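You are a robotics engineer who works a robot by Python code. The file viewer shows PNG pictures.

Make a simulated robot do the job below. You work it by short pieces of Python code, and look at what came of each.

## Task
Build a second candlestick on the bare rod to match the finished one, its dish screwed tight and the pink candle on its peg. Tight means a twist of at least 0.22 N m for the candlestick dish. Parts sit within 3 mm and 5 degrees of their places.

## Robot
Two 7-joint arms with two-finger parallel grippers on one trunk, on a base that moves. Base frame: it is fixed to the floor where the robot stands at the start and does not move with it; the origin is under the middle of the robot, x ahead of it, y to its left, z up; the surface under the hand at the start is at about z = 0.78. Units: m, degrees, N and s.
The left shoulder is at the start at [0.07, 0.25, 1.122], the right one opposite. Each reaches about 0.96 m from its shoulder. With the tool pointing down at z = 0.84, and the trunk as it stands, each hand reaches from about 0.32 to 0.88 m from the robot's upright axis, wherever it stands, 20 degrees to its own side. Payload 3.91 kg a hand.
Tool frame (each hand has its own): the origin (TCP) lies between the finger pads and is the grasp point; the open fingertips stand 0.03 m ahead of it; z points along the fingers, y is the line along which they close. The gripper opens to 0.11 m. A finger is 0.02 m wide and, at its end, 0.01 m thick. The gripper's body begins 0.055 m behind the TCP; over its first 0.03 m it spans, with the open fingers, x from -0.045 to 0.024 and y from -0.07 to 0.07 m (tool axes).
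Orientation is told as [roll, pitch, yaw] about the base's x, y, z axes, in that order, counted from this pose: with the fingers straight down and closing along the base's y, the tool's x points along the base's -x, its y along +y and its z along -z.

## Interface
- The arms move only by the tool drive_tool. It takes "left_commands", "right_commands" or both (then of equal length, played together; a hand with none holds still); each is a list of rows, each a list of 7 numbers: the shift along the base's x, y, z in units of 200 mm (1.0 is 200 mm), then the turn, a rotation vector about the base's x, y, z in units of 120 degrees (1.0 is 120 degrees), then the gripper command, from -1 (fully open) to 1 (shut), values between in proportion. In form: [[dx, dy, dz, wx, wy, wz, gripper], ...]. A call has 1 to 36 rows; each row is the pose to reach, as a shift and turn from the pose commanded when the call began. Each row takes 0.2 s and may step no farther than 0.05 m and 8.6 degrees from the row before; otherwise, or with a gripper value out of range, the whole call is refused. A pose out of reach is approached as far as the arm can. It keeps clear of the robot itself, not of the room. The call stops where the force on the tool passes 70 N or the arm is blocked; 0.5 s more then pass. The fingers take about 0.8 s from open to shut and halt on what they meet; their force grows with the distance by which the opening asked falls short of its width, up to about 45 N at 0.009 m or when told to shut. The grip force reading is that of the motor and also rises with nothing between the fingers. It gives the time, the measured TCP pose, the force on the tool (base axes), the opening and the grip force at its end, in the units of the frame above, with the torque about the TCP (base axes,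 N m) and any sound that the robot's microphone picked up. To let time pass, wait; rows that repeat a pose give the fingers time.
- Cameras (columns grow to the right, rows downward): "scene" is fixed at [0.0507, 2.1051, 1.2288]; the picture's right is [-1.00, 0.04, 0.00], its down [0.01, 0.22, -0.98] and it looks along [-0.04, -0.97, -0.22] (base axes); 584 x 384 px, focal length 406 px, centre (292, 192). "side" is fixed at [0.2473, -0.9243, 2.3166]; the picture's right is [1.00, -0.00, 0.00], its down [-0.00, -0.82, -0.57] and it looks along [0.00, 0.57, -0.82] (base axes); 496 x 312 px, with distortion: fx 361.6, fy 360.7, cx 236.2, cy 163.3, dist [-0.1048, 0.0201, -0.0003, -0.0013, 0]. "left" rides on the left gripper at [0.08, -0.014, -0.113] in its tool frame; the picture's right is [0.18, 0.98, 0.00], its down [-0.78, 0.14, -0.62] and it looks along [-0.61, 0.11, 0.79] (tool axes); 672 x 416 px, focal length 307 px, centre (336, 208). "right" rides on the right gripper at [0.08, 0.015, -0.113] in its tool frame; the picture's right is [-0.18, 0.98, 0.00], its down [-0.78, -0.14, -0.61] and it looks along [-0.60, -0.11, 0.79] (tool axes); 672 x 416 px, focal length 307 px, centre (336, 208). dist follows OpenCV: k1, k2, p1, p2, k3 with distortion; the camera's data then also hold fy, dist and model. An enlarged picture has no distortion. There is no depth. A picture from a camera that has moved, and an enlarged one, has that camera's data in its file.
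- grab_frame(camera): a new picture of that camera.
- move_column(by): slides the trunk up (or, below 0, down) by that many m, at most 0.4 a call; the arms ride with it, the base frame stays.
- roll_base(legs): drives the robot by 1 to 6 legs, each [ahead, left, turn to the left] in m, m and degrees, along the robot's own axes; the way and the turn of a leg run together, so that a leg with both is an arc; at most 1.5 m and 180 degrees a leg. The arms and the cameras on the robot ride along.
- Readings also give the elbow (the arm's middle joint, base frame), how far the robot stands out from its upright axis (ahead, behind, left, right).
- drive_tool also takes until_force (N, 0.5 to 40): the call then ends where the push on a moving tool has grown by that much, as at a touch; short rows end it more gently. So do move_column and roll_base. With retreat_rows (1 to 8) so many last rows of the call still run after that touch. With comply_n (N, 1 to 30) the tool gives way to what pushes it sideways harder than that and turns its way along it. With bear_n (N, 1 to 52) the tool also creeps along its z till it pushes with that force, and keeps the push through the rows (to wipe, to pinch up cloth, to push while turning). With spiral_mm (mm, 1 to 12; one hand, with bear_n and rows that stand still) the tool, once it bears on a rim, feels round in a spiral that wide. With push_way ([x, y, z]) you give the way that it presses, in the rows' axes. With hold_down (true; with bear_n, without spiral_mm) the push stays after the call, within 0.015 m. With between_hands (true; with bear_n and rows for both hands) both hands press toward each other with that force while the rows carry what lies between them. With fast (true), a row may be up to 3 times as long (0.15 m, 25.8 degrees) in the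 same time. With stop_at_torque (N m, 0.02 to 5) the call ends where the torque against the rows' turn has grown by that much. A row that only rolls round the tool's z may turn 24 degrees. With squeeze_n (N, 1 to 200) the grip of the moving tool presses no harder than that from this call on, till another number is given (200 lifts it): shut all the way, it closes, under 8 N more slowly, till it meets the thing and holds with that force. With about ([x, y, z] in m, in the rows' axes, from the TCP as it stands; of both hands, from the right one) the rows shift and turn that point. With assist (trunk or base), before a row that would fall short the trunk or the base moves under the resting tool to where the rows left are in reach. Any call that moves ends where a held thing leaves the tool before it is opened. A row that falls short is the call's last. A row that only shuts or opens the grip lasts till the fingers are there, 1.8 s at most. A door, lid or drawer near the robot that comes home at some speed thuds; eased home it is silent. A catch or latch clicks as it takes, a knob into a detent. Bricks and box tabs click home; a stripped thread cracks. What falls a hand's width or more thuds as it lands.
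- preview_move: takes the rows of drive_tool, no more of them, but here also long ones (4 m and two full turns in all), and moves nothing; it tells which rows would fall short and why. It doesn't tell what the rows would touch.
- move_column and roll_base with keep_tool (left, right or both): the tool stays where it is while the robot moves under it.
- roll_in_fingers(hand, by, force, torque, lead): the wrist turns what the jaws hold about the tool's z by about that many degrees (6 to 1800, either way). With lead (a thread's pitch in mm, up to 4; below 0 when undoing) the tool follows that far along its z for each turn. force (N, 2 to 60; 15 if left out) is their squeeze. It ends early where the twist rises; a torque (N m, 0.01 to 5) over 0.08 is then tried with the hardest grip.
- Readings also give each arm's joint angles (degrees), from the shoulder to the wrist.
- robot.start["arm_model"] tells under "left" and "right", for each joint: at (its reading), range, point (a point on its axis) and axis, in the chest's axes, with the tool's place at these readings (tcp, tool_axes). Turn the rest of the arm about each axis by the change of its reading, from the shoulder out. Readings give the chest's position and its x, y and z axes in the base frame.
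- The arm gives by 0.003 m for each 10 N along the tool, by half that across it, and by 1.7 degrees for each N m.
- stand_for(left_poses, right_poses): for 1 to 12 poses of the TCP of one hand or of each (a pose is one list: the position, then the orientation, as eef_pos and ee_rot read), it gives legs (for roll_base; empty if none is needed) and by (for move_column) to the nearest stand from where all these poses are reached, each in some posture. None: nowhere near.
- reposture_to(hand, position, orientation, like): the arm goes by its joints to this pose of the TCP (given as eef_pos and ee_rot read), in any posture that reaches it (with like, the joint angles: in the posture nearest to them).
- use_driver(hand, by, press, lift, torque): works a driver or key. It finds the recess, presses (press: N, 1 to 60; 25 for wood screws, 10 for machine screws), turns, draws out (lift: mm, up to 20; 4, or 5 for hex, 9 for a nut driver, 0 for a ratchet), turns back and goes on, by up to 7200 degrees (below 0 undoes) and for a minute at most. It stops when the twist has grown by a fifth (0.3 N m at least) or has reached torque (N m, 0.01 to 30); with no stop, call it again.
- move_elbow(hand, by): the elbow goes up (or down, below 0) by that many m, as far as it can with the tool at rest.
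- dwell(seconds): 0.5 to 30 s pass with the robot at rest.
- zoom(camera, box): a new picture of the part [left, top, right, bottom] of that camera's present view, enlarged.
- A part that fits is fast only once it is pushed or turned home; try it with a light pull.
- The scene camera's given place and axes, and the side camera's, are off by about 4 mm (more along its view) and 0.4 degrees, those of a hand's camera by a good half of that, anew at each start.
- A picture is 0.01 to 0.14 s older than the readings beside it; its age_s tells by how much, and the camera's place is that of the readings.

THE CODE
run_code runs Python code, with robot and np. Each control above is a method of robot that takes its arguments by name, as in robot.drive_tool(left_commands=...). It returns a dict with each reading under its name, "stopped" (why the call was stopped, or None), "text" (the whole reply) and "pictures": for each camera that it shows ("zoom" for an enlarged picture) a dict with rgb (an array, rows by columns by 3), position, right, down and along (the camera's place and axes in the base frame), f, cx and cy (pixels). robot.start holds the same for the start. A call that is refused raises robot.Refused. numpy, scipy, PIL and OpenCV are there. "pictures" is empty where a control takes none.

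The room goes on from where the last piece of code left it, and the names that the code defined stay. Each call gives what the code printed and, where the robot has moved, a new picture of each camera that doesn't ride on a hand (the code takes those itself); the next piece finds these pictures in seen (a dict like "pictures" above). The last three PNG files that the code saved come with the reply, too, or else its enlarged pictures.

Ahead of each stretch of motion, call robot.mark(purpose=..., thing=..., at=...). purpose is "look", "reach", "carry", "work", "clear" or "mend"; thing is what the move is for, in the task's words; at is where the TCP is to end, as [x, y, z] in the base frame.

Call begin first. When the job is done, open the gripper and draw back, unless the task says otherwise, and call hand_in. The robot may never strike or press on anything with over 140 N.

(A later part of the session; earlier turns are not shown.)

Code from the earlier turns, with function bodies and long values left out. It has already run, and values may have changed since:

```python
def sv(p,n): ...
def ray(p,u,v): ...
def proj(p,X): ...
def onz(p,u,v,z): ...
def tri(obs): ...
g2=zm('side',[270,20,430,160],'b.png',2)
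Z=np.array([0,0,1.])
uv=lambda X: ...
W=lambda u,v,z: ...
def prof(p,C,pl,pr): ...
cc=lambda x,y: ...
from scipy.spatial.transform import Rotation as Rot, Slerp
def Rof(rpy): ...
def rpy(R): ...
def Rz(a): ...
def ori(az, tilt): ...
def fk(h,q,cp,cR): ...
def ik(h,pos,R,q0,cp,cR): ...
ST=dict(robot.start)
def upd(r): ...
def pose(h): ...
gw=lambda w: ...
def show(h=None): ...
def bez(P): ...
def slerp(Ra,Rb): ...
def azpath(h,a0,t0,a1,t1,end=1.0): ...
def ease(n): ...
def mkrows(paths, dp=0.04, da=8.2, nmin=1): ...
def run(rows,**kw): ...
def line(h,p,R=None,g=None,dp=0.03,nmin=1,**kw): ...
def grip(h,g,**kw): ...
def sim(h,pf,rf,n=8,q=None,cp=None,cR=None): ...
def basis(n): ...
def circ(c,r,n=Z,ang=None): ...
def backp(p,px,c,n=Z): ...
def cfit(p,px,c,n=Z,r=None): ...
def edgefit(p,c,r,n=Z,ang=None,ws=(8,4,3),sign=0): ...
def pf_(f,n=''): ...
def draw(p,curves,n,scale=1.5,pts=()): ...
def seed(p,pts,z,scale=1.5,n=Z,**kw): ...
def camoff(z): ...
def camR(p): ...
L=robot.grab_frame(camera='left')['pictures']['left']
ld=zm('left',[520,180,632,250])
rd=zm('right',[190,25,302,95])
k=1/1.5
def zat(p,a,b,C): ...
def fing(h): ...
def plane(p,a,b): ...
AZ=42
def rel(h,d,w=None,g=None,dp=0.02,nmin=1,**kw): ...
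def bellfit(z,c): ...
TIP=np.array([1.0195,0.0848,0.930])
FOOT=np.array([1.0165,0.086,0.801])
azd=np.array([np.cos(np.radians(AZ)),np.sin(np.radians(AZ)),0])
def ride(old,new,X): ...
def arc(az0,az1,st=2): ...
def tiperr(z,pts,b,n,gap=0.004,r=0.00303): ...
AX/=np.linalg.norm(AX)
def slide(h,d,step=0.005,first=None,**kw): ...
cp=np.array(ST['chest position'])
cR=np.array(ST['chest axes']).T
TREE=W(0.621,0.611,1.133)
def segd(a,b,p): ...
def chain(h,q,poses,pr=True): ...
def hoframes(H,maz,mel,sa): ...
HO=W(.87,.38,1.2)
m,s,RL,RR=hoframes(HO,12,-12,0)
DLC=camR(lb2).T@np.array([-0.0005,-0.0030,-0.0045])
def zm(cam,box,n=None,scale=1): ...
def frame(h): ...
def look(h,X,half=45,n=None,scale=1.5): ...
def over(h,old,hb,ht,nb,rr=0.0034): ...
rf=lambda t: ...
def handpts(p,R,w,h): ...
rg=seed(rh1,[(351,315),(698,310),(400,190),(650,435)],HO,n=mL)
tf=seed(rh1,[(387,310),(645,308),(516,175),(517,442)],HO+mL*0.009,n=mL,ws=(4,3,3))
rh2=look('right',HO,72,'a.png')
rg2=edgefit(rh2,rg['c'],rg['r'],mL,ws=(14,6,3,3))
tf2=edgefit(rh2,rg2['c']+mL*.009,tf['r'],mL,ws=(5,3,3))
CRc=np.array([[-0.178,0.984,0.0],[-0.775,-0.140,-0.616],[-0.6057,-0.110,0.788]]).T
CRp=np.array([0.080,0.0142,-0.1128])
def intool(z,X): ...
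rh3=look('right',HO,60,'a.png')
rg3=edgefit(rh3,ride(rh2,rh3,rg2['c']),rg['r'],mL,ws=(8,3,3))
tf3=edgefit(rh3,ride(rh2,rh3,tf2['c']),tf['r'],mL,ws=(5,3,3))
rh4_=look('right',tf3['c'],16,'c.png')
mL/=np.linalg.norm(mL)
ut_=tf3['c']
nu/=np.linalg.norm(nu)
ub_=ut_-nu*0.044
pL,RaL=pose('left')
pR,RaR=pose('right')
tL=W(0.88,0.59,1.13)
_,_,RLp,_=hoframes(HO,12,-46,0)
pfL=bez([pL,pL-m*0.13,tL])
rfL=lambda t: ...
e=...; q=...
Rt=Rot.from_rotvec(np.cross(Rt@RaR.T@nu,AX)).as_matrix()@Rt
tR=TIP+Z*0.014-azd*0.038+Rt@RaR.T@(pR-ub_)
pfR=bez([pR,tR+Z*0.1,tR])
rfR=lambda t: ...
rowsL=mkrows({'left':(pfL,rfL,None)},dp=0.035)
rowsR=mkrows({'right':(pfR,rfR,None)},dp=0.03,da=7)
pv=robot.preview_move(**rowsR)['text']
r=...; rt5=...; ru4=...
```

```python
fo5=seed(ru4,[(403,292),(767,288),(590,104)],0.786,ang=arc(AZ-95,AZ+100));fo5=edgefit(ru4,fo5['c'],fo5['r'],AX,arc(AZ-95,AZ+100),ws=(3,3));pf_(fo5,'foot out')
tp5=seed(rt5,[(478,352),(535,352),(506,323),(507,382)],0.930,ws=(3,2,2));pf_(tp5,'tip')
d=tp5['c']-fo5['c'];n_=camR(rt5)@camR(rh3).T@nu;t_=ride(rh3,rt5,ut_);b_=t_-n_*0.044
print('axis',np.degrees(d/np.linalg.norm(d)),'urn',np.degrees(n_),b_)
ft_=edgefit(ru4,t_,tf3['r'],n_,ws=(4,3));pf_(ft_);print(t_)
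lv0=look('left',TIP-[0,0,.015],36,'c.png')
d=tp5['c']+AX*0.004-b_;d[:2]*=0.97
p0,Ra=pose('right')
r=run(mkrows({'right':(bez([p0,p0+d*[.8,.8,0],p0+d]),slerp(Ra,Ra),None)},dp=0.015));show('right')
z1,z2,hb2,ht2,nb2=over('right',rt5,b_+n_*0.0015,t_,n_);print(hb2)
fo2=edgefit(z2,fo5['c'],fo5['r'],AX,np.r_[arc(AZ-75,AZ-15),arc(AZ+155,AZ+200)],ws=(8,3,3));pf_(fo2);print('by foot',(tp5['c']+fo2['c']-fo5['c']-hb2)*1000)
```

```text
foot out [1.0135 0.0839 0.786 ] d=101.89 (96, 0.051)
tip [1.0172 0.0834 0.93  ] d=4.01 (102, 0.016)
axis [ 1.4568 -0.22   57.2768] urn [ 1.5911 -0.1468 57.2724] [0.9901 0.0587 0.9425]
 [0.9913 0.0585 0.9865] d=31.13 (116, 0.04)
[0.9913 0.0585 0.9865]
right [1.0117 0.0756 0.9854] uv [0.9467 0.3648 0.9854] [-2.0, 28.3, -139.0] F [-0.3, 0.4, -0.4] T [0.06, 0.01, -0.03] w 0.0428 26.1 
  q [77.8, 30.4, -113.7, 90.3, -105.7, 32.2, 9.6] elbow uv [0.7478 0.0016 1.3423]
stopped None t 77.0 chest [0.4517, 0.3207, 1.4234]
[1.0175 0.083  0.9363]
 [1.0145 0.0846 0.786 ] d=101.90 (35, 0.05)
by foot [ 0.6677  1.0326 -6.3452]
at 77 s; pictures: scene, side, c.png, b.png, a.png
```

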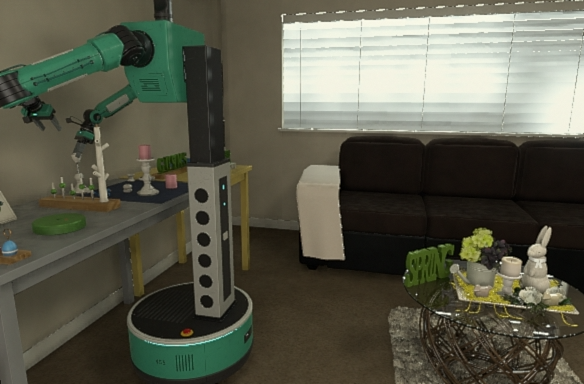

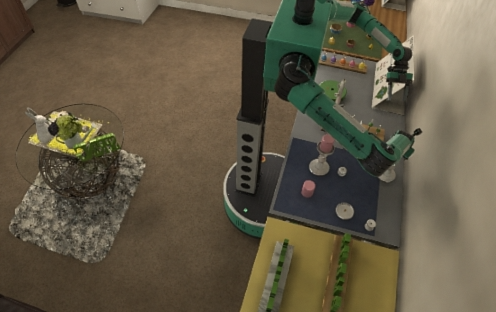

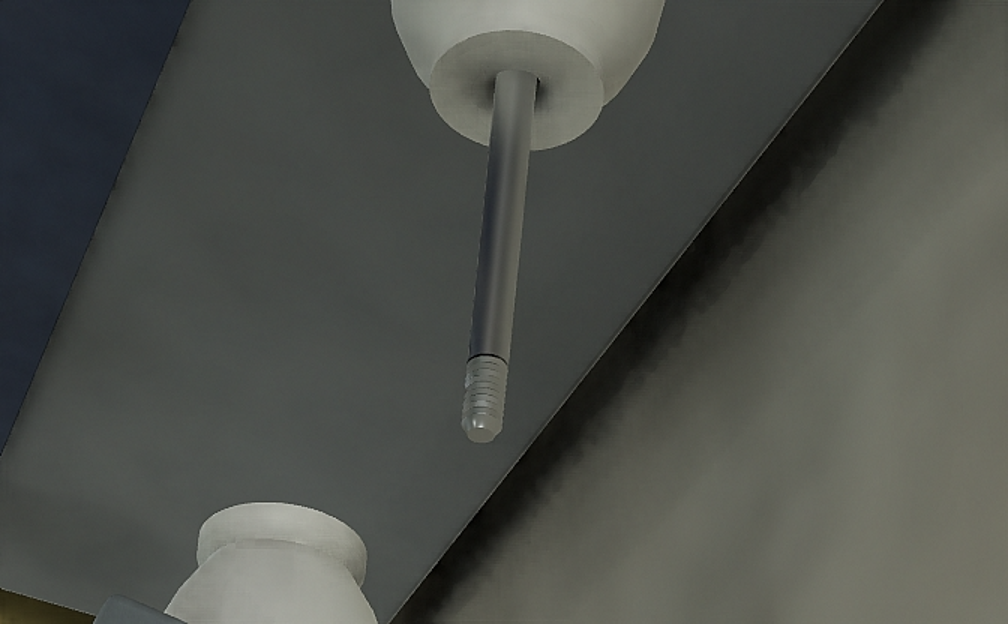

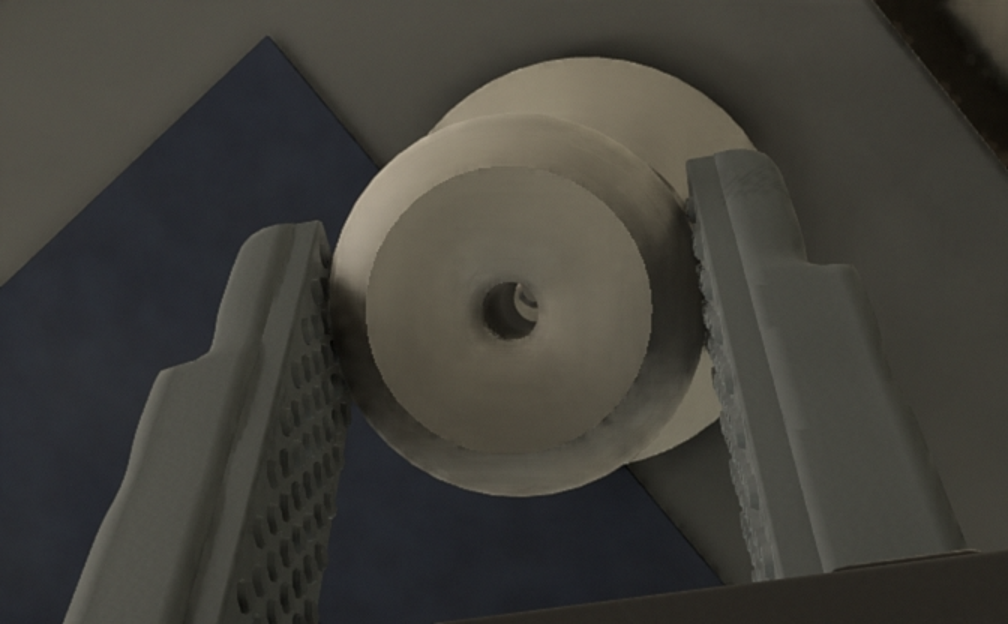

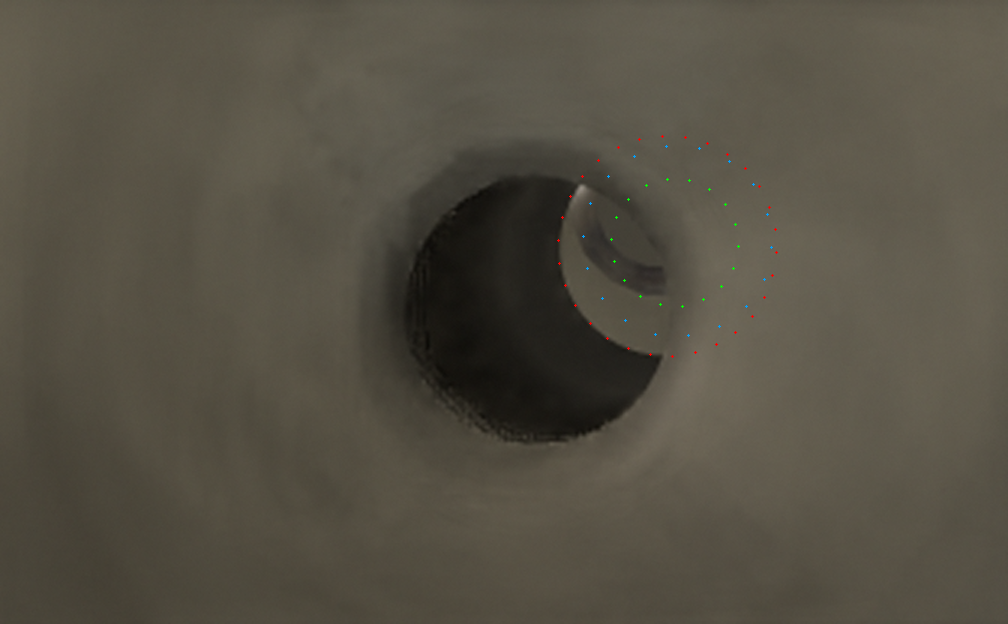

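```python
e=tiperr(z1,[(601,208),(606,232),(622,253),(642,265),(660,267)],hb2,nb2,0.006,0.00202);print(e*1000)
AX=np.array([np.radians(1.5),np.radians(-0.35),1]);AX/=np.linalg.norm(AX)
r=slide('right',-AX*0.061,step=0.004,first=e*0.9,until_force=4);show('right')
z1,z2,hb2,ht2,nb2=over('right',rt5,b_,t_,n_);print(hb2,ht2)
lv1=look('left',TIP-[0,0,.015],36,'a.png')
sc=look('scene',TIP-[0,0,.03],32,'c.png',2)
```

```text
[ 0.5887  1.1466 -0.0143]
right [1.0114 0.0784 0.9304] uv [0.9456 0.3674 0.9304] [-2.1, 28.3, -139.0] F [-0.1, 0.1, 0.1] T [0.0, 0.01, 0.04] w 0.0428 27.0 
  q [72.7, 27.6, -114.8, 83.9, -106.8, 28.1, 7.7] elbow uv [0.7508 0.0205 1.3094]
stopped stopped in row 16 (right hand): the force on the tool changed by as much as was asked; the commanded pose now lies on the row's line, as far along as the tool got t 80.8 chest [0.4519, 0.3213, 1.4224]
[1.0158 0.0837 0.8795] [1.0171 0.0835 0.9235]
at 81 s; pictures: scene, side, b.png, a.png, c.png
```

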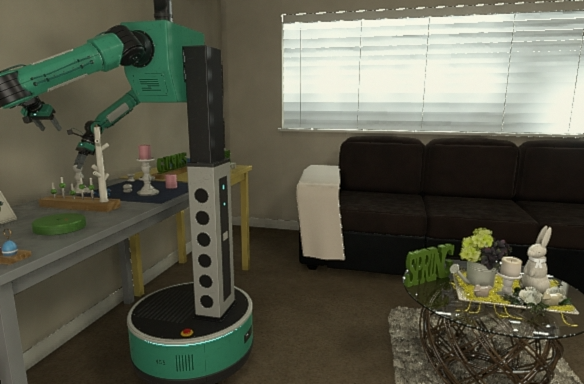

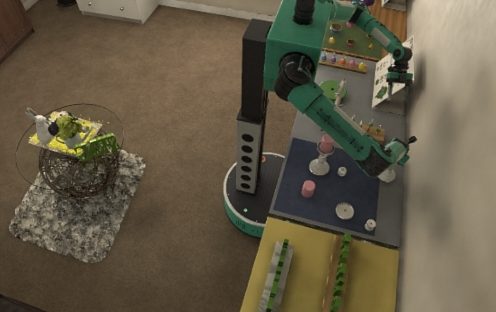

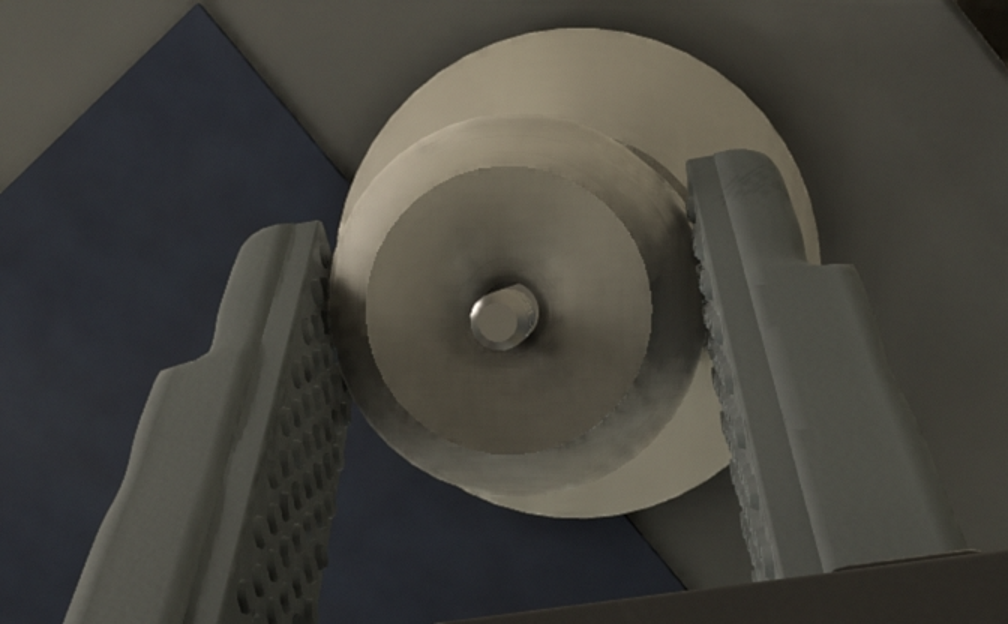

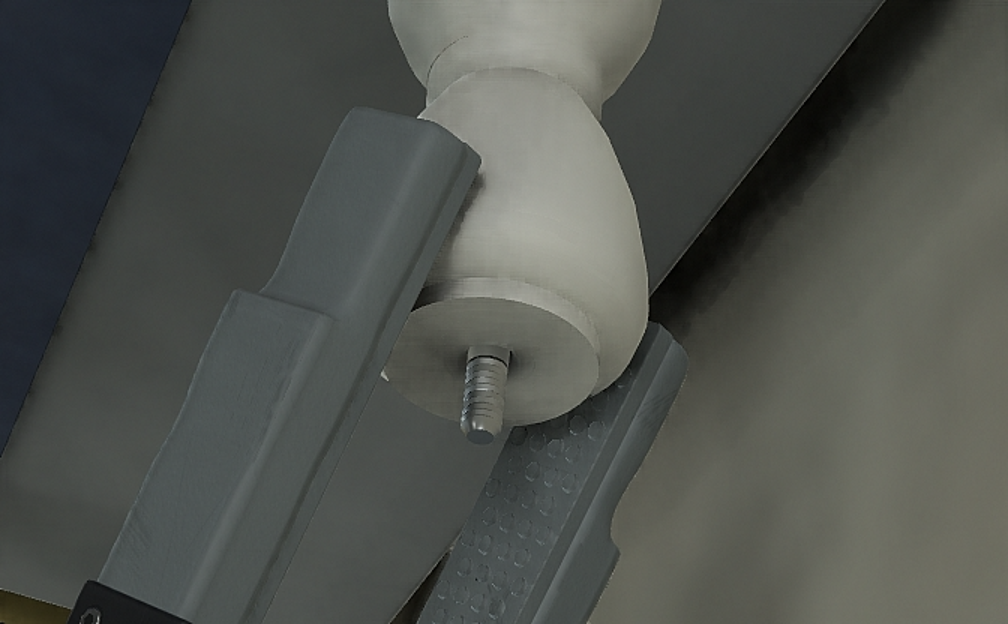

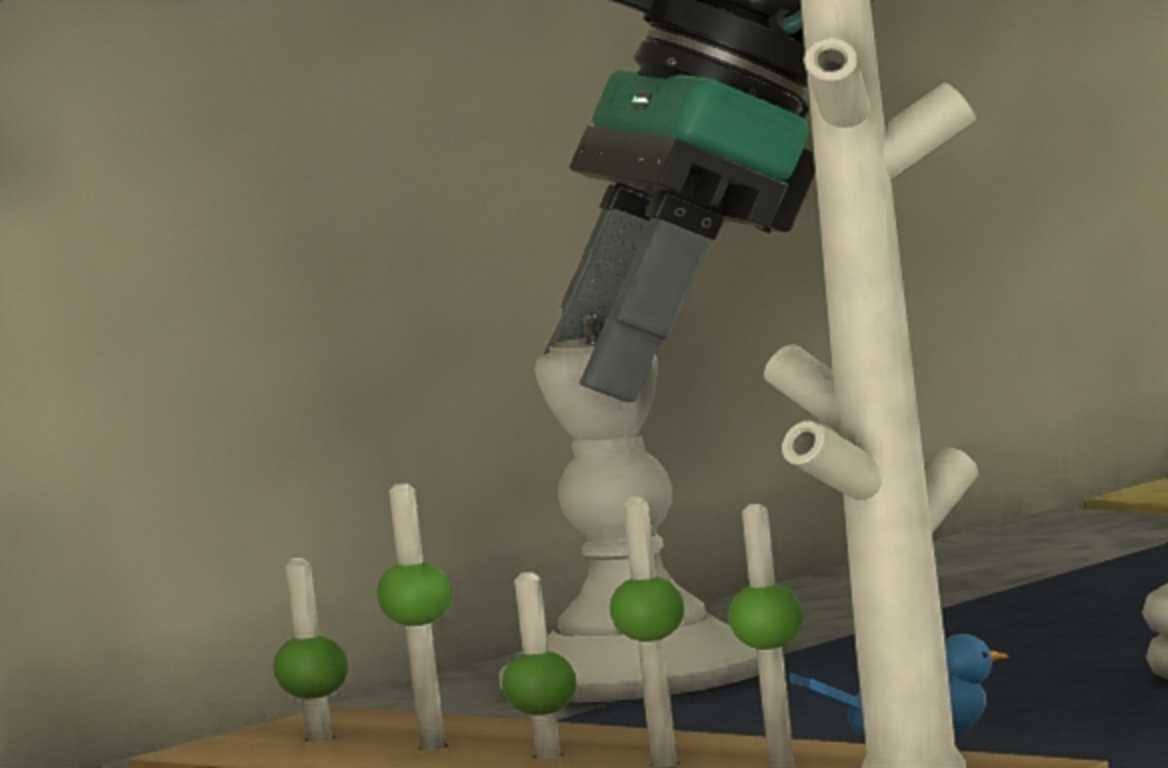

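```python
ztip=z2;urn_top=ht2.copy();urn_n=nb2.copy()
p0,Ra=pose('right')
DISH=np.array([0.7563,-0.1395,0.810]);pre=DISH+Z*(0.015+0.055)
robot.mark(purpose='clear',thing='urn bead',at=list(map(float,p0-Ra[:,2]*0.06)))
r=grip('right',gw(0.066))
p0,Ra=pose('right')
pf=bez([p0,p0-Ra[:,2]*0.09,p0-Ra[:,2]*0.13,pre+Z*0.12,pre]);rf=lambda t:slerp(Ra,ori(120,0))(np.clip((t-0.1)/0.85,0,1))
for t in np.linspace(0,0.5,6):
    pts=handpts(pf(t),rf(t),0.066,'right');print(round(np.linalg.norm(np.c_[pts[:,:2]-TIP[:2],np.maximum(0,pts[:,2]-0.92)],axis=1).min()-0.0225,3),end=' ')
q=sim('right',pf,rf,4)
q=sim('right',bez([pre,TIP+Z*.05]),slerp(ori(120,0),ori(205,0)),2,q)
rows=mkrows({'right':(pf,rf,gw(0.104))},dp=0.04);pv=robot.preview_move(**rows)['text'];print(pv)
if pv=='every row is in reach':
    robot.mark(purpose='reach',thing='candlestick dish',at=list(map(float,DISH+Z*0.015)))
    r=run(rows);show('right')
    rd1=look('right',DISH,75,'a.png');sv(rd1['full'],'b.png')
    lv2=look('left',TIP+[0,0,.005],36,'c.png')
```

```text
0.01 0.015 0.032 0.053 0.078 0.106 0.25 [  80.   35. -116.   94.  -99.   35.  -11.] 0.0 el [ 0.74 -0.03  1.36] wr [0.89 0.25 1.17]
0.5 [  85.   44. -120.  103.  -95.   43.  -37.] 0.0 el [ 0.71 -0.07  1.39] wr [0.86 0.2  1.19]
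0.75 [  87.   53. -130.  109. -103.   45.  -59.] 0.0 el [ 0.66 -0.12  1.4 ] wr [0.81 0.12 1.16]
1.0 [  80.   52. -137.  103. -117.   39.  -70.] 0.0 el [ 0.66 -0.12  1.36] wr [0.76 0.09 1.07]
0.5 [  85.   33. -132.   96. -102.   47. -109.] 0.0 el [ 0.75 -0.01  1.38] wr [0.86 0.23 1.12]
1.0 [  84.   14. -121.   77.  -88.   57. -158.] 0.0 el [0.8  0.11 1.37] wr [0.95 0.38 1.17]
every row is in reach
right [ 0.7582 -0.1382  0.8773] uv [0.7658 0.0868 0.8773] [0.1, -0.1, -60.2] F [0.1, 1.0, 0.2] T [0.0, 0.03, -0.01] w 0.1038 0.0 
  q [69.0, 56.4, -121.9, 102.6, -119.7, 46.7, -74.6] elbow uv [ 0.6219 -0.1376  1.3319]
stopped None t 86.0 chest [0.4491, 0.3197, 1.4237]
at 86 s; pictures: scene, side, a.png, b.png, c.png
```

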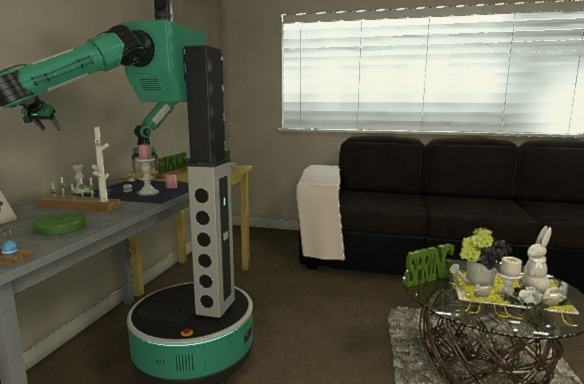

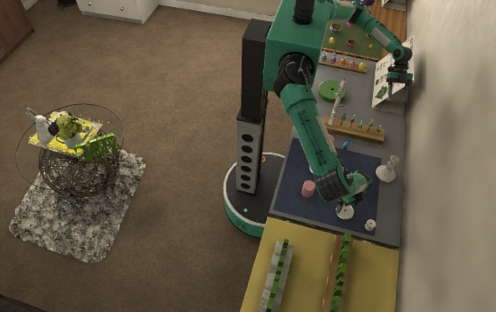

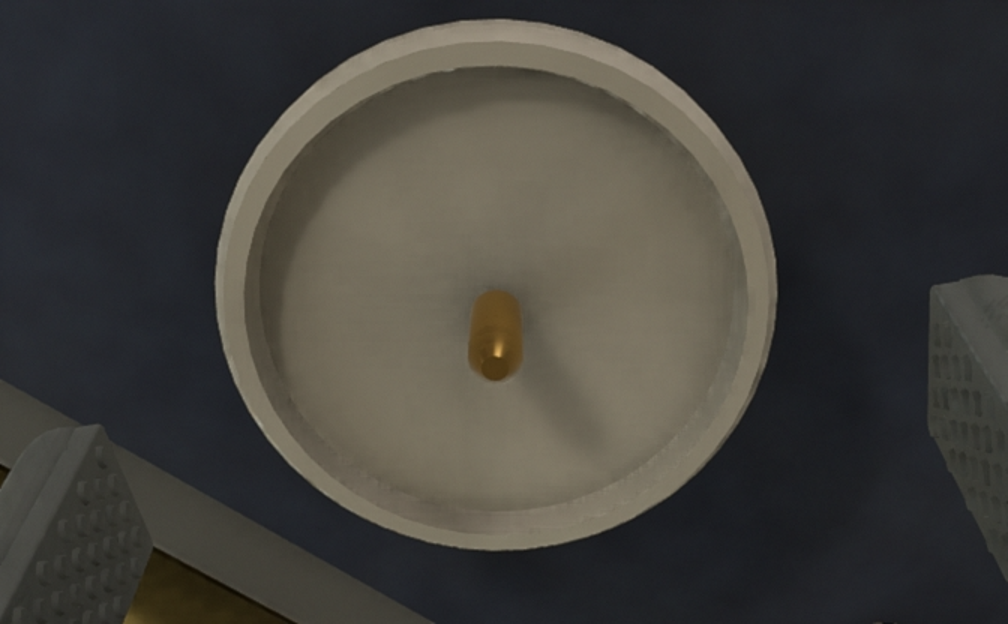

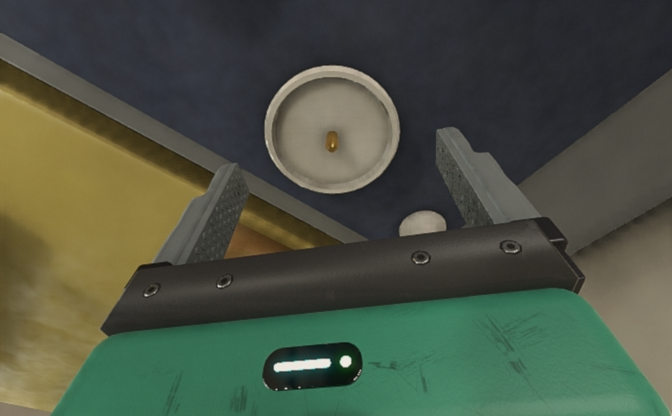

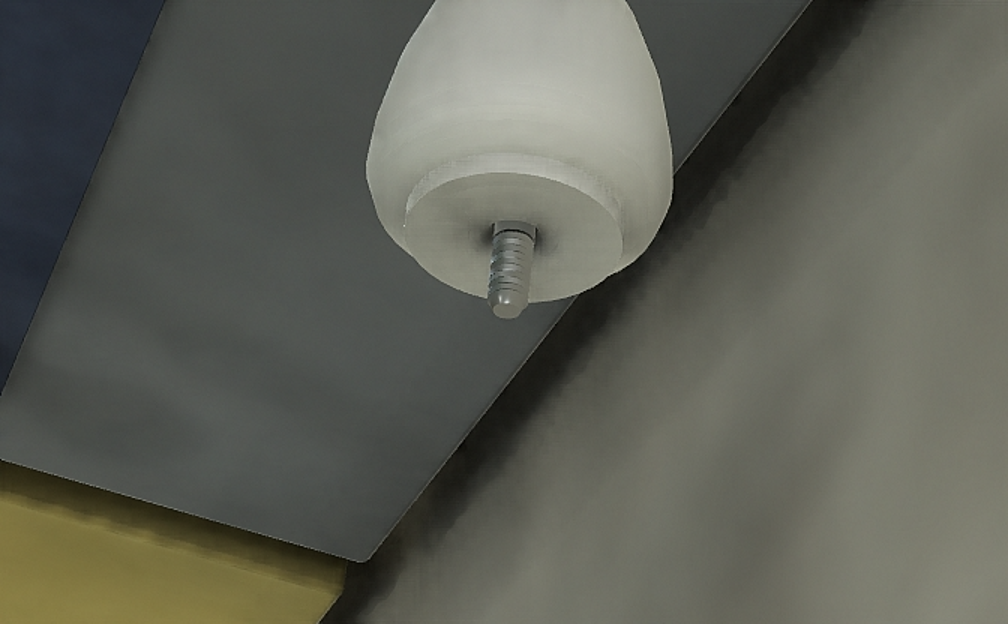

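```python
p,R=pose('right');camoff(rd1)
di=seed(rd1,[(245,290),(748,290),(497,67),(500,535)],0.814,ws=(3,2,2));pf_(di,'inner')
dm=seed(rd1,[(229,290),(764,285),(497,41)],0.814,ws=(3,2,2),ang=arc(30,210));pf_(dm,'top outer')
for z_ in(0.806,0.809,0.812): pf_(seed(rd1,[(216,285),(777,280),(497,19)],z_,ws=(3,2,2),ang=arc(40,190)),'outer')
dfar=seed(rd,[(224,175),(438,220),(315,83),(347,311)],0.814,1);dl=seed(ld,[(227,220),(423,200),(331,106),(315,314)],0.814,1)
ldc=dict(ld);ldc['position']=ld['position']+camR(ld)@DLC
print(tri([(rd1,*proj(rd1,di['c'])),(rd,*proj(rd,dfar['c'])),(ldc,*proj(ld,dl['c']))]),dfar['r']*2)
print('peg tip',zat(rd1,494*k,367*k,di['c']),'peg base',zat(rd1,496*k,313*k,di['c']))
def toolpic(z):
    t=dict(z);t['position']=CRp;t['right'],t['down'],t['along']=CRc.T;return t
print('dish in tool',intool(rd1,di['c']))
print(backp(toolpic(rd1),np.array([(100,424),(153,545),(930,287),(928,425)])*k,np.array([0,0,0.03])))
tl=tri([(lv2,506*k,311*k),(rt5,*proj(rt5,tp5['c']))]);print('tip',tl)
ul=seed(lv2,[(404,228),(623,245),(505,172),(545,301)],0.921,ws=(3,3));ul=edgefit(lv2,ul['c'],ul['r'],AX,ws=(3,2));pf_(ul,'urn top')
print(zat(lv2,506*k,311*k,ul['c']),zat(lv2,*proj(lv2,ul['c']),tl[0]))
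```

```text
cam in tool [ 0.082   0.0133 -0.1128] [-0.1769  0.9842  0.0013] [-0.6061 -0.1101  0.7877]
inner [ 0.7549 -0.1407  0.814 ] d=74.66 (99, 0.05)
top outer [ 0.7549 -0.1407  0.814 ] d=80.63 (84, 0.036)
outer [ 0.7553 -0.1422  0.806 ] d=85.24 (65, 0.099)
outer [ 0.7549 -0.1409  0.809 ] d=83.99 (67, 0.103)
outer [ 0.7545 -0.1396  0.812 ] d=82.61 (67, 0.101)
(array([ 0.7555, -0.1403,  0.8124]), [np.float64(1.1), np.float64(1.6), np.float64(1.8)]) 0.0755289003436276
peg tip [ 0.7547 -0.1407  0.8263] peg base [ 0.7548 -0.1407  0.8086]
dish in tool [-0.0023 -0.0032  0.0634]
[[ 0.0094 -0.052   0.03  ]
 [-0.0097 -0.0519  0.03  ]
 [ 0.0094  0.0516  0.03  ]
 [-0.0095  0.0517  0.03  ]]
tip (array([1.0178, 0.0829, 0.9325]), [np.float64(0.7), np.float64(0.7)])
urn top [1.0183 0.0824 0.921 ] d=32.06 (102, 0.065)
[1.0185 0.0824 0.9322] [1.0183 0.0829 0.9214]
at 86 s; pictures: none, as the robot has not moved
```

```python
r=rel('right',R@np.array([-0.0026,-0.0031,0.0534]),dp=0.018);show('right')
def dishfit(n=None,c=(0,0,0.010),r0=0.0403,ws=(5,3,2,2)):
    z=zm('right',[150,70,520,290],n,1.5);z['pose']=pose('right');t=toolpic(z)
    return z,t
rd2,td2=dishfit('a.png')
draw(td2,[circ([0,0,0.010],0.0403),circ([0,0,0.010],0.0373),circ([0,0,-0.0023],0.002)],'a.png')
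```

```text
right [ 0.7574 -0.1413  0.8255] uv [0.7659 0.0836 0.8255] [0.1, -0.1, -60.2] F [-0.1, 0.9, -0.1] T [0.03, -0.01, 0.01] w 0.1038 0.1 
  q [63.4, 52.3, -121.6, 94.7, -120.6, 41.7, -75.1] elbow uv [ 0.6285 -0.1186  1.2992]
stopped None t 87.1 chest [0.4494, 0.3198, 1.4237]
at 87 s; pictures: scene, side, a.png
```

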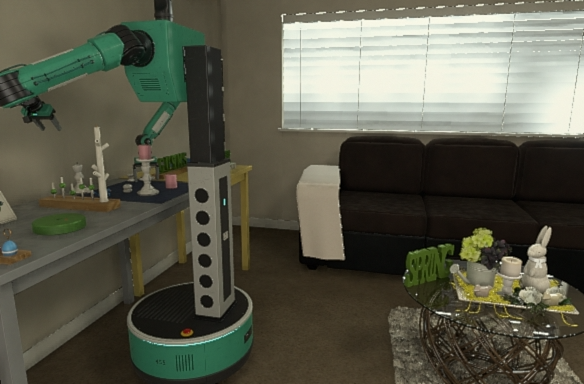

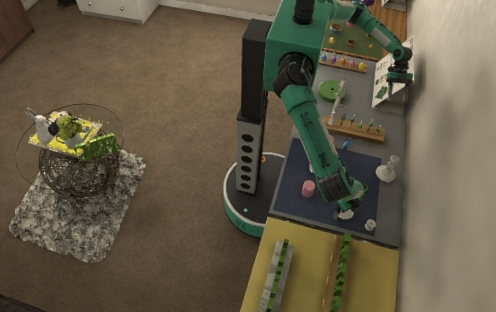

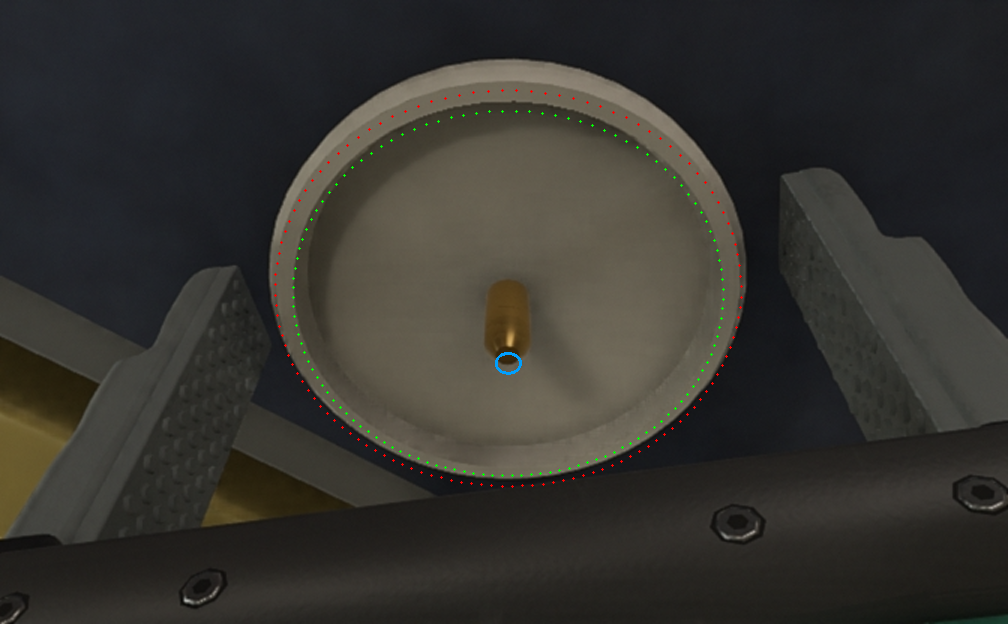

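```python
def rescale(f,D):
    o=f['p']['position'];return o+(f['c']-o)*D/(2*f['r'])
a=seed(td2,[(293,282),(722,282),(510,101),(510,467)],0.010,ws=(2,2,2));pf_(a,'inner')
b=edgefit(td2,a['c'],0.0402,ws=(2,2,2));pf_(b,'top')
print(rescale(a,.075),rescale(b,.081),'far',intool(rd1,rescale(di,.075)),intool(rd1,rescale(dm,.081)),rescale(dm,.081))
print(rescale(b,.0806))
print(rd2['position']+camR(rd2)@CRc.T@(rescale(b,.081)-CRp))
```

```text
inner [0.0019 0.0002 0.01  ] d=73.64 (97, 0.056)
top [0.0026 0.0004 0.01  ] d=81.05 (64, 0.093)
[ 0.0005 -0.      0.0123] [0.0026 0.0004 0.0099] far [-0.0027 -0.0033  0.0642] [-0.0027 -0.0033  0.0642] [ 0.755  -0.141   0.8132]
[0.003  0.0005 0.0093]
[ 0.7532 -0.1392  0.8159]
at 87 s; pictures: none, as the robot has not moved
```

```python
dish_n=CRc@camR(rd2).T@Z;print(np.degrees(dish_n),np.degrees(CRc@camR(rd1).T@Z))
r=grip('right',1,squeeze_n=32);show('right')
rd3,td3=dishfit('a.png')
a3_=edgefit(td3,a['c'],a['r'],ws=(3,2,2));pf_(a3_);print(rescale(a3_,.075))
draw(td3,[circ(a3_['c'],a3_['r'])],'a.png')
ld3=look('left',DISH,36,'b.png')
```

```text
[ -0.0726   0.0365 -57.3028] [ -0.1083   0.0475 -57.3069]
right [ 0.7559 -0.1417  0.8262] uv [0.7646 0.0828 0.8262] [-0.1, 0.1, -60.1] F [0.1, 0.9, -0.7] T [0.0, 0.01, -0.04] w 0.083 27.1 
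  q [63.4, 52.3, -121.6, 94.7, -120.3, 41.8, -75.3] elbow uv [ 0.6285 -0.1186  1.2992]
stopped None t 88.5 chest [0.4492, 0.3198, 1.4237]
 [0.0012 0.0001 0.01  ] d=73.69 (90, 0.062)
[-0.0002 -0.0002  0.0122]
at 89 s; pictures: scene, side, a.png, b.png
```

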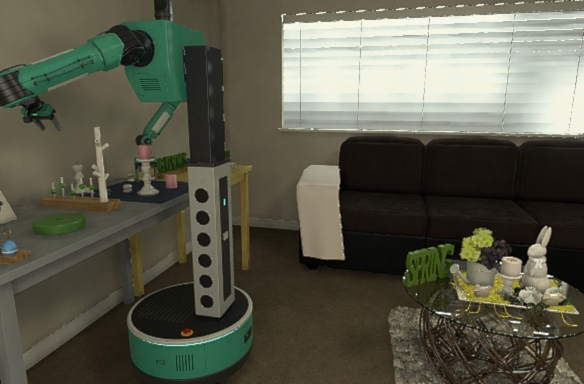

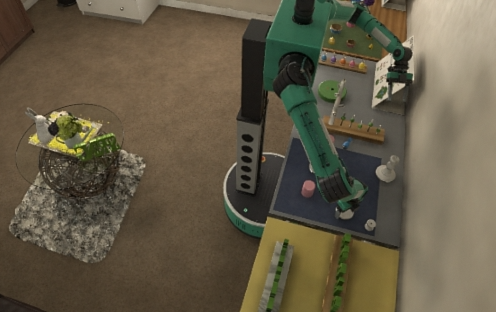

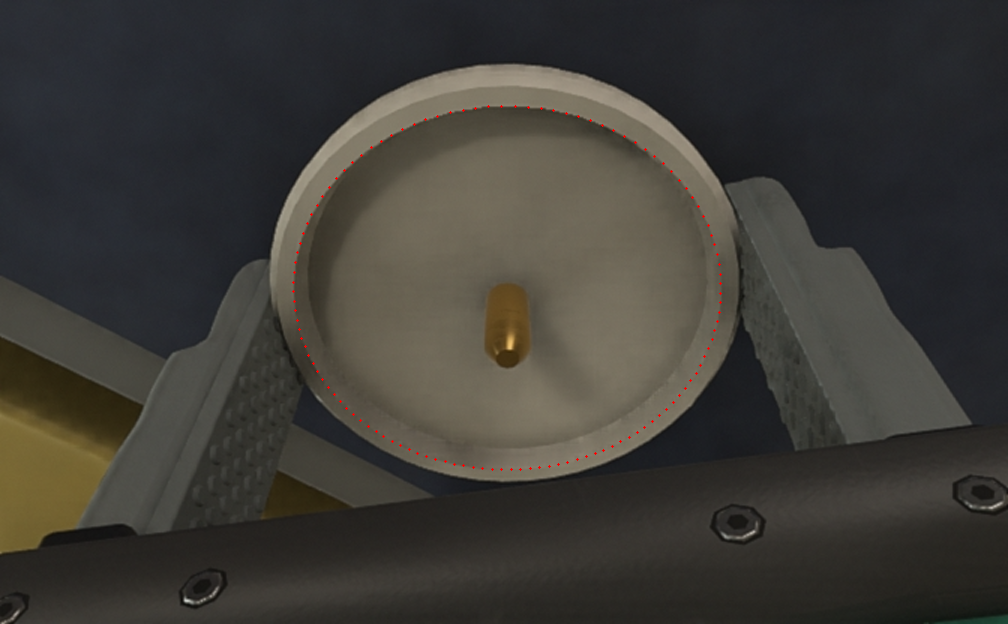

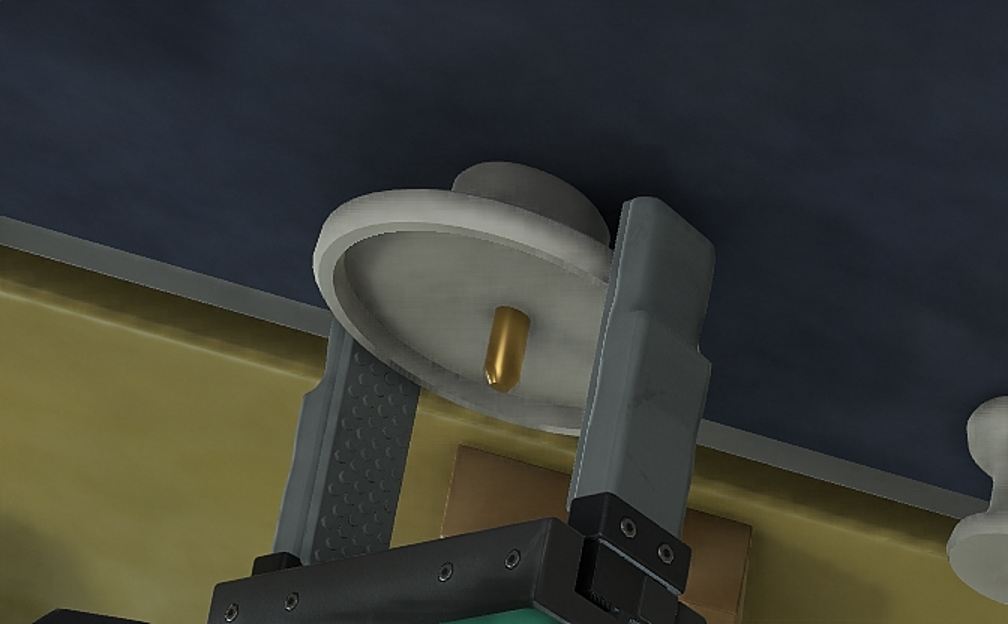

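```python
TIP=np.array([1.018,0.0842,0.9325]);RL_=Rot.from_rotvec(np.cross(Z,AX)).as_matrix()
p0,Ra=pose('right');Ra=ori(119.87,0)
Rt=RL_@ori(202,0)@Ra.T@pose('right')[1]
tg=TIP+AX*(0.046+0.015)
pf=bez([p0,p0+Z*0.15,tg+Z*0.06,tg]);rf=lambda t:slerp(pose('right')[1],Rt)(np.clip((t-0.08)/0.85,0,1))
rows=mkrows({'right':(pf,rf,None)},dp=0.035);pv=robot.preview_move(**rows)['text'];print(pv)
print([ (round(np.linalg.norm((pf(t)-TIP)[:2]),3),round(pf(t)[2]-0.046-0.9325,3)) for t in np.linspace(0.4,1,7)])
if pv=='every row is in reach':
    robot.mark(purpose='carry',thing='candlestick dish',at=list(map(float,TIP+AX*0.042)))
    r=run(rows);show('right');print(r['text'])
    rd4,td4=dishfit();camoff(rd4)
    a4_=edgefit(td4,a3_['c'],a3_['r'],ws=(3,2,2));pf_(a4_);print(rescale(a4_,.075))
    rf4=look('right',FOOT,60,'a.png')
    lv3=look('left',TIP+[0,0,.022],45,'b.png')
    sc=look('scene',TIP,32,'c.png',2)
```

```text
every row is in reach
[(np.float64(0.224), np.float64(-0.011)), (np.float64(0.173), np.float64(0.01)), (np.float64(0.121), np.float64(0.025)), (np.float64(0.074), np.float64(0.034)), (np.float64(0.035), np.float64(0.035)), (np.float64(0.009), np.float64(0.029)), (np.float64(0.002), np.float64(0.015))]
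right [1.0162 0.0835 0.9918] uv [0.9487 0.3737 0.9918] [0.7, 1.3, 21.7] F [0.2, 0.7, -1.1] T [0.01, 0.01, 0.01] w 0.083 27.1 
  q [81.2, 17.2, -113.7, 78.1, -92.2, 63.3, -155.5] elbow uv [0.7863 0.0888 1.3564]
stopped None t 93.1 chest [0.4508, 0.3205, 1.4226]
time: 93.1
left_eef_pos: [1.0125, 0.3114, 1.1292]
left_ee_rot: [0.0, -44.4, -94.8]
left_force: [0.5, 0.3, 0.8]
left_wrist_torque: [-0.02, 0.0, 0.0]
left_grip_width: 0.0618
left_grasp_force: 0.1
left_joint angles: [49.3, 52.9, -62.6, 110.5, 89.0, -53.0, -34.4]
left_elbow: [0.8614, 0.7773, 1.2656]
right_eef_pos: [1.0162, 0.0835, 0.9918]
right_ee_rot: [0.7, 1.3, 21.7]
right_force: [0.2, 0.7, -1.1]
right_wrist_torque: [0.01, 0.01, 0.01]
right_grip_width: 0.083
right_grasp_force: 27.1
right_joint angles: [81.2, 17.2, -113.7, 78.1, -92.2, 63.3, -155.5]
right_elbow: [0.7784, -0.1423, 1.3564]
right joints allow a turn about the tool's z of: [330.0, -10.0]
trunk travel left (down, up): [-0.859, 0.081]
robot x, y, heading: [0.4494, 0.3223, -16.5]
stands out: [0.676, 0.29, 0.643, 0.434]
chest position: [0.4508, 0.3205, 1.4226]
chest axes: [[0.9583, -0.2856, -0.0042], [0.2856, 0.9584, -0.0009], [0.0042, -0.0003, 1.0]]
cam in tool [ 0.0796  0.0131 -0.1133] [-0.1748  0.9845 -0.0031] [-0.6068 -0.1052  0.7878]
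 [0.0012 0.     0.01  ] d=73.68 (105, 0.052)
[-0.0002 -0.0002  0.0122]
at 93 s; pictures: scene, side, a.png, b.png, c.png
```

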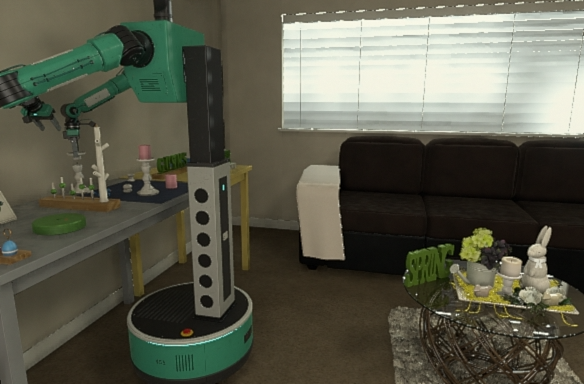

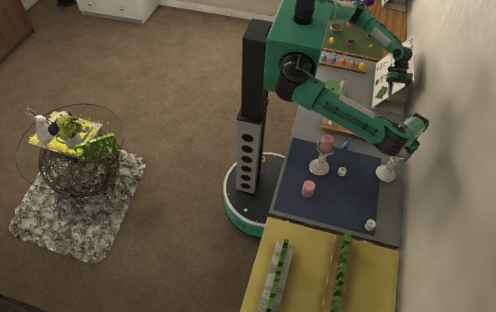

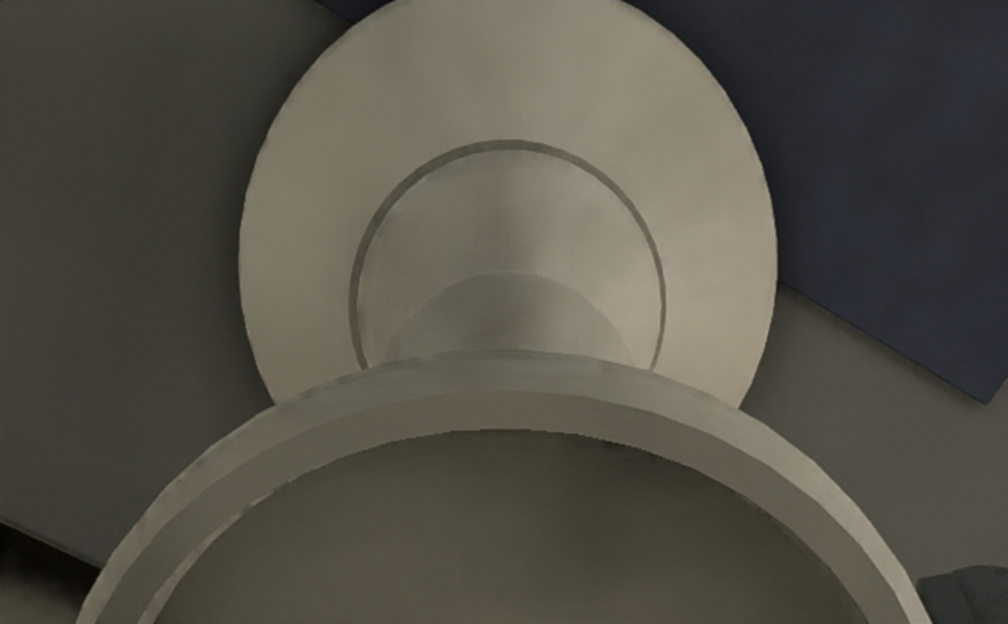

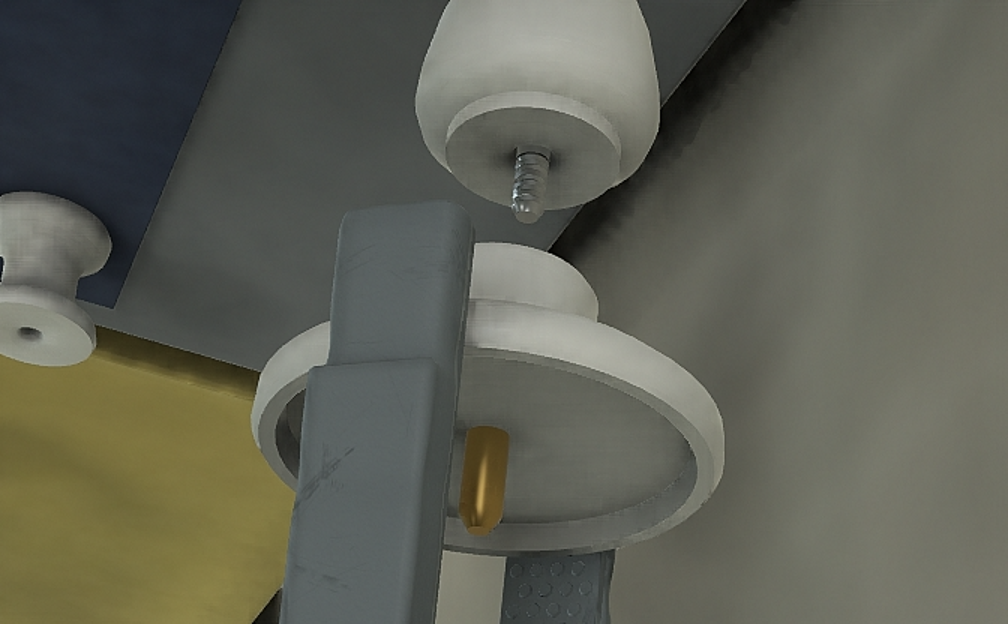

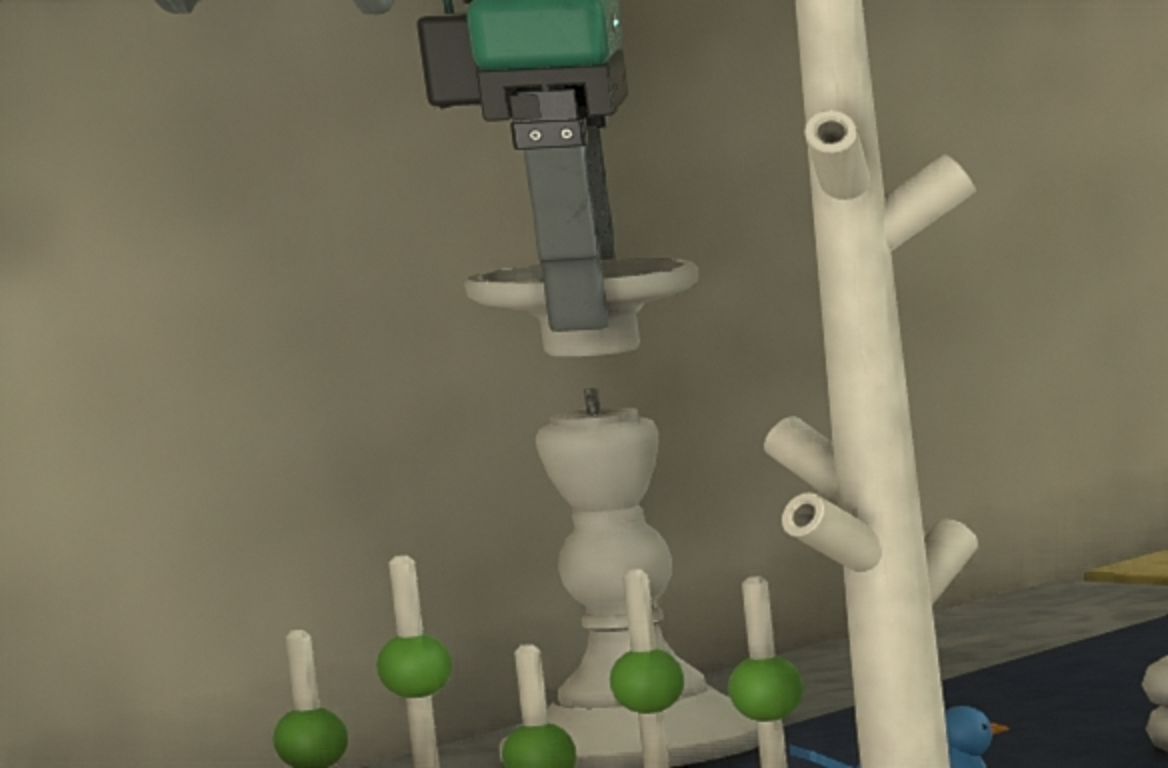

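```python
ft6=seed(rf4,[(349,300),(666,302),(508,139)],0.801,ang=arc(100,300),ws=(3,2));ft6=edgefit(rf4,ft6['c'],ft6['r'],AX,arc(95,305),ws=(2,2));pf_(ft6,'foot top')
fo6=edgefit(rf4,ft6['c']-AX*0.015,0.051,AX,arc(80,320),ws=(4,3,2));pf_(fo6,'foot out')
bl6=seed(rf4,[(385,355),(508,270),(632,360)],0.859,ang=arc(130,260),ws=(3,2));pf_(bl6,'ball')
def fromtool(z,X): return z['position']+camR(z)@CRc.T@(np.array(X)-CRp)
dc=fromtool(rf4,rescale(a4_,.075));dn=camR(rf4)@CRc.T@dish_n;dn/=np.linalg.norm(dn);hub=dc-dn*0.034
tip6=ft6['c']+AX*0.1315
print('dish axis',np.degrees(dn),'hub',hub,'tip',tip6,'err',(tip6+AX*(hub[2]-tip6[2])-hub)*1000)
nR=np.cross(AX,hub-rf4['position']);nR/=np.linalg.norm(nR);eR=nR@(tip6-hub);print(nR,eR*1000,'by ball',nR@(bl6['c']-hub)*1000)
# left camera
tipL=onz(lv3,527*k,216*k,0.9325);nL=np.cross(AX,tipL-lv3['position']);nL/=np.linalg.norm(nL)
print('tipL',tipL,nL)
bt0=seed(lv0,[(429,88),(604,97),(512,30),(535,150)],0.878,ws=(3,2));print('ball top off axis',nL@(ride(lv0,lv3,bt0['c'])-tipL)*1000)
pt=zat(lv3,479*k,530*k,tipL);pb=zat(lv3,488*k,438*k,tipL);print('peg',pt,nL@(pt-tipL)*1000,nL@(pb-tipL)*1000)
dl3=seed(lv3,[(274,425),(697,460),(475,359),(500,546)],0.981,ws=(3,2));dl3=edgefit(lv3,dl3['c'],dl3['r'],AX,ws=(2,2));pf_(dl3);print(nL@(dl3['c']-tipL)*1000,rescale(dl3,.075))
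hl=seed(lv3,[(478,242),(560,260),(598,305)],0.948,ws=(3,2),ang=arc(-10,100));pf_(hl)
draw(lv3,[circ(tipL+AX*0.015,0.0175,AX),circ(dl3['c'],dl3['r'],AX),np.array([tipL+AX*t for t in np.arange(-.05,.07,.002)])],'b.png')
```

```text
foot top [1.0163 0.0861 0.801 ] d=58.06 (104, 0.034)
foot out [1.0155 0.0863 0.786 ] d=102.05 (83, 0.081)
ball [1.0161 0.0853 0.859 ] d=40.79 (55, 0.066)
dish axis [ 1.5609 -0.2847 57.2738] hub [1.0158 0.0833 0.9461] tip [1.0198 0.0853 0.9325] err [ 4.3112  1.9321 -0.0049]
[-0.2016  0.9794  0.0113] 1.0230170247192343 by ball 0.9112542654493994
tipL [1.0186 0.0809 0.9325] [ 0.9992  0.0305 -0.026 ]
ball top off axis 1.0087312341277568
peg [1.0172 0.0809 0.9939] -2.9687966028822212 -3.0240462910861168
 [1.0167 0.0823 0.981 ] d=77.06 (16, 0.099)
-3.1300911103773985 [1.0166 0.0919 0.9856]
 [1.0139 0.0777 0.948 ] d=39.98 (29, 0.09)
at 93 s; pictures: b.png
```

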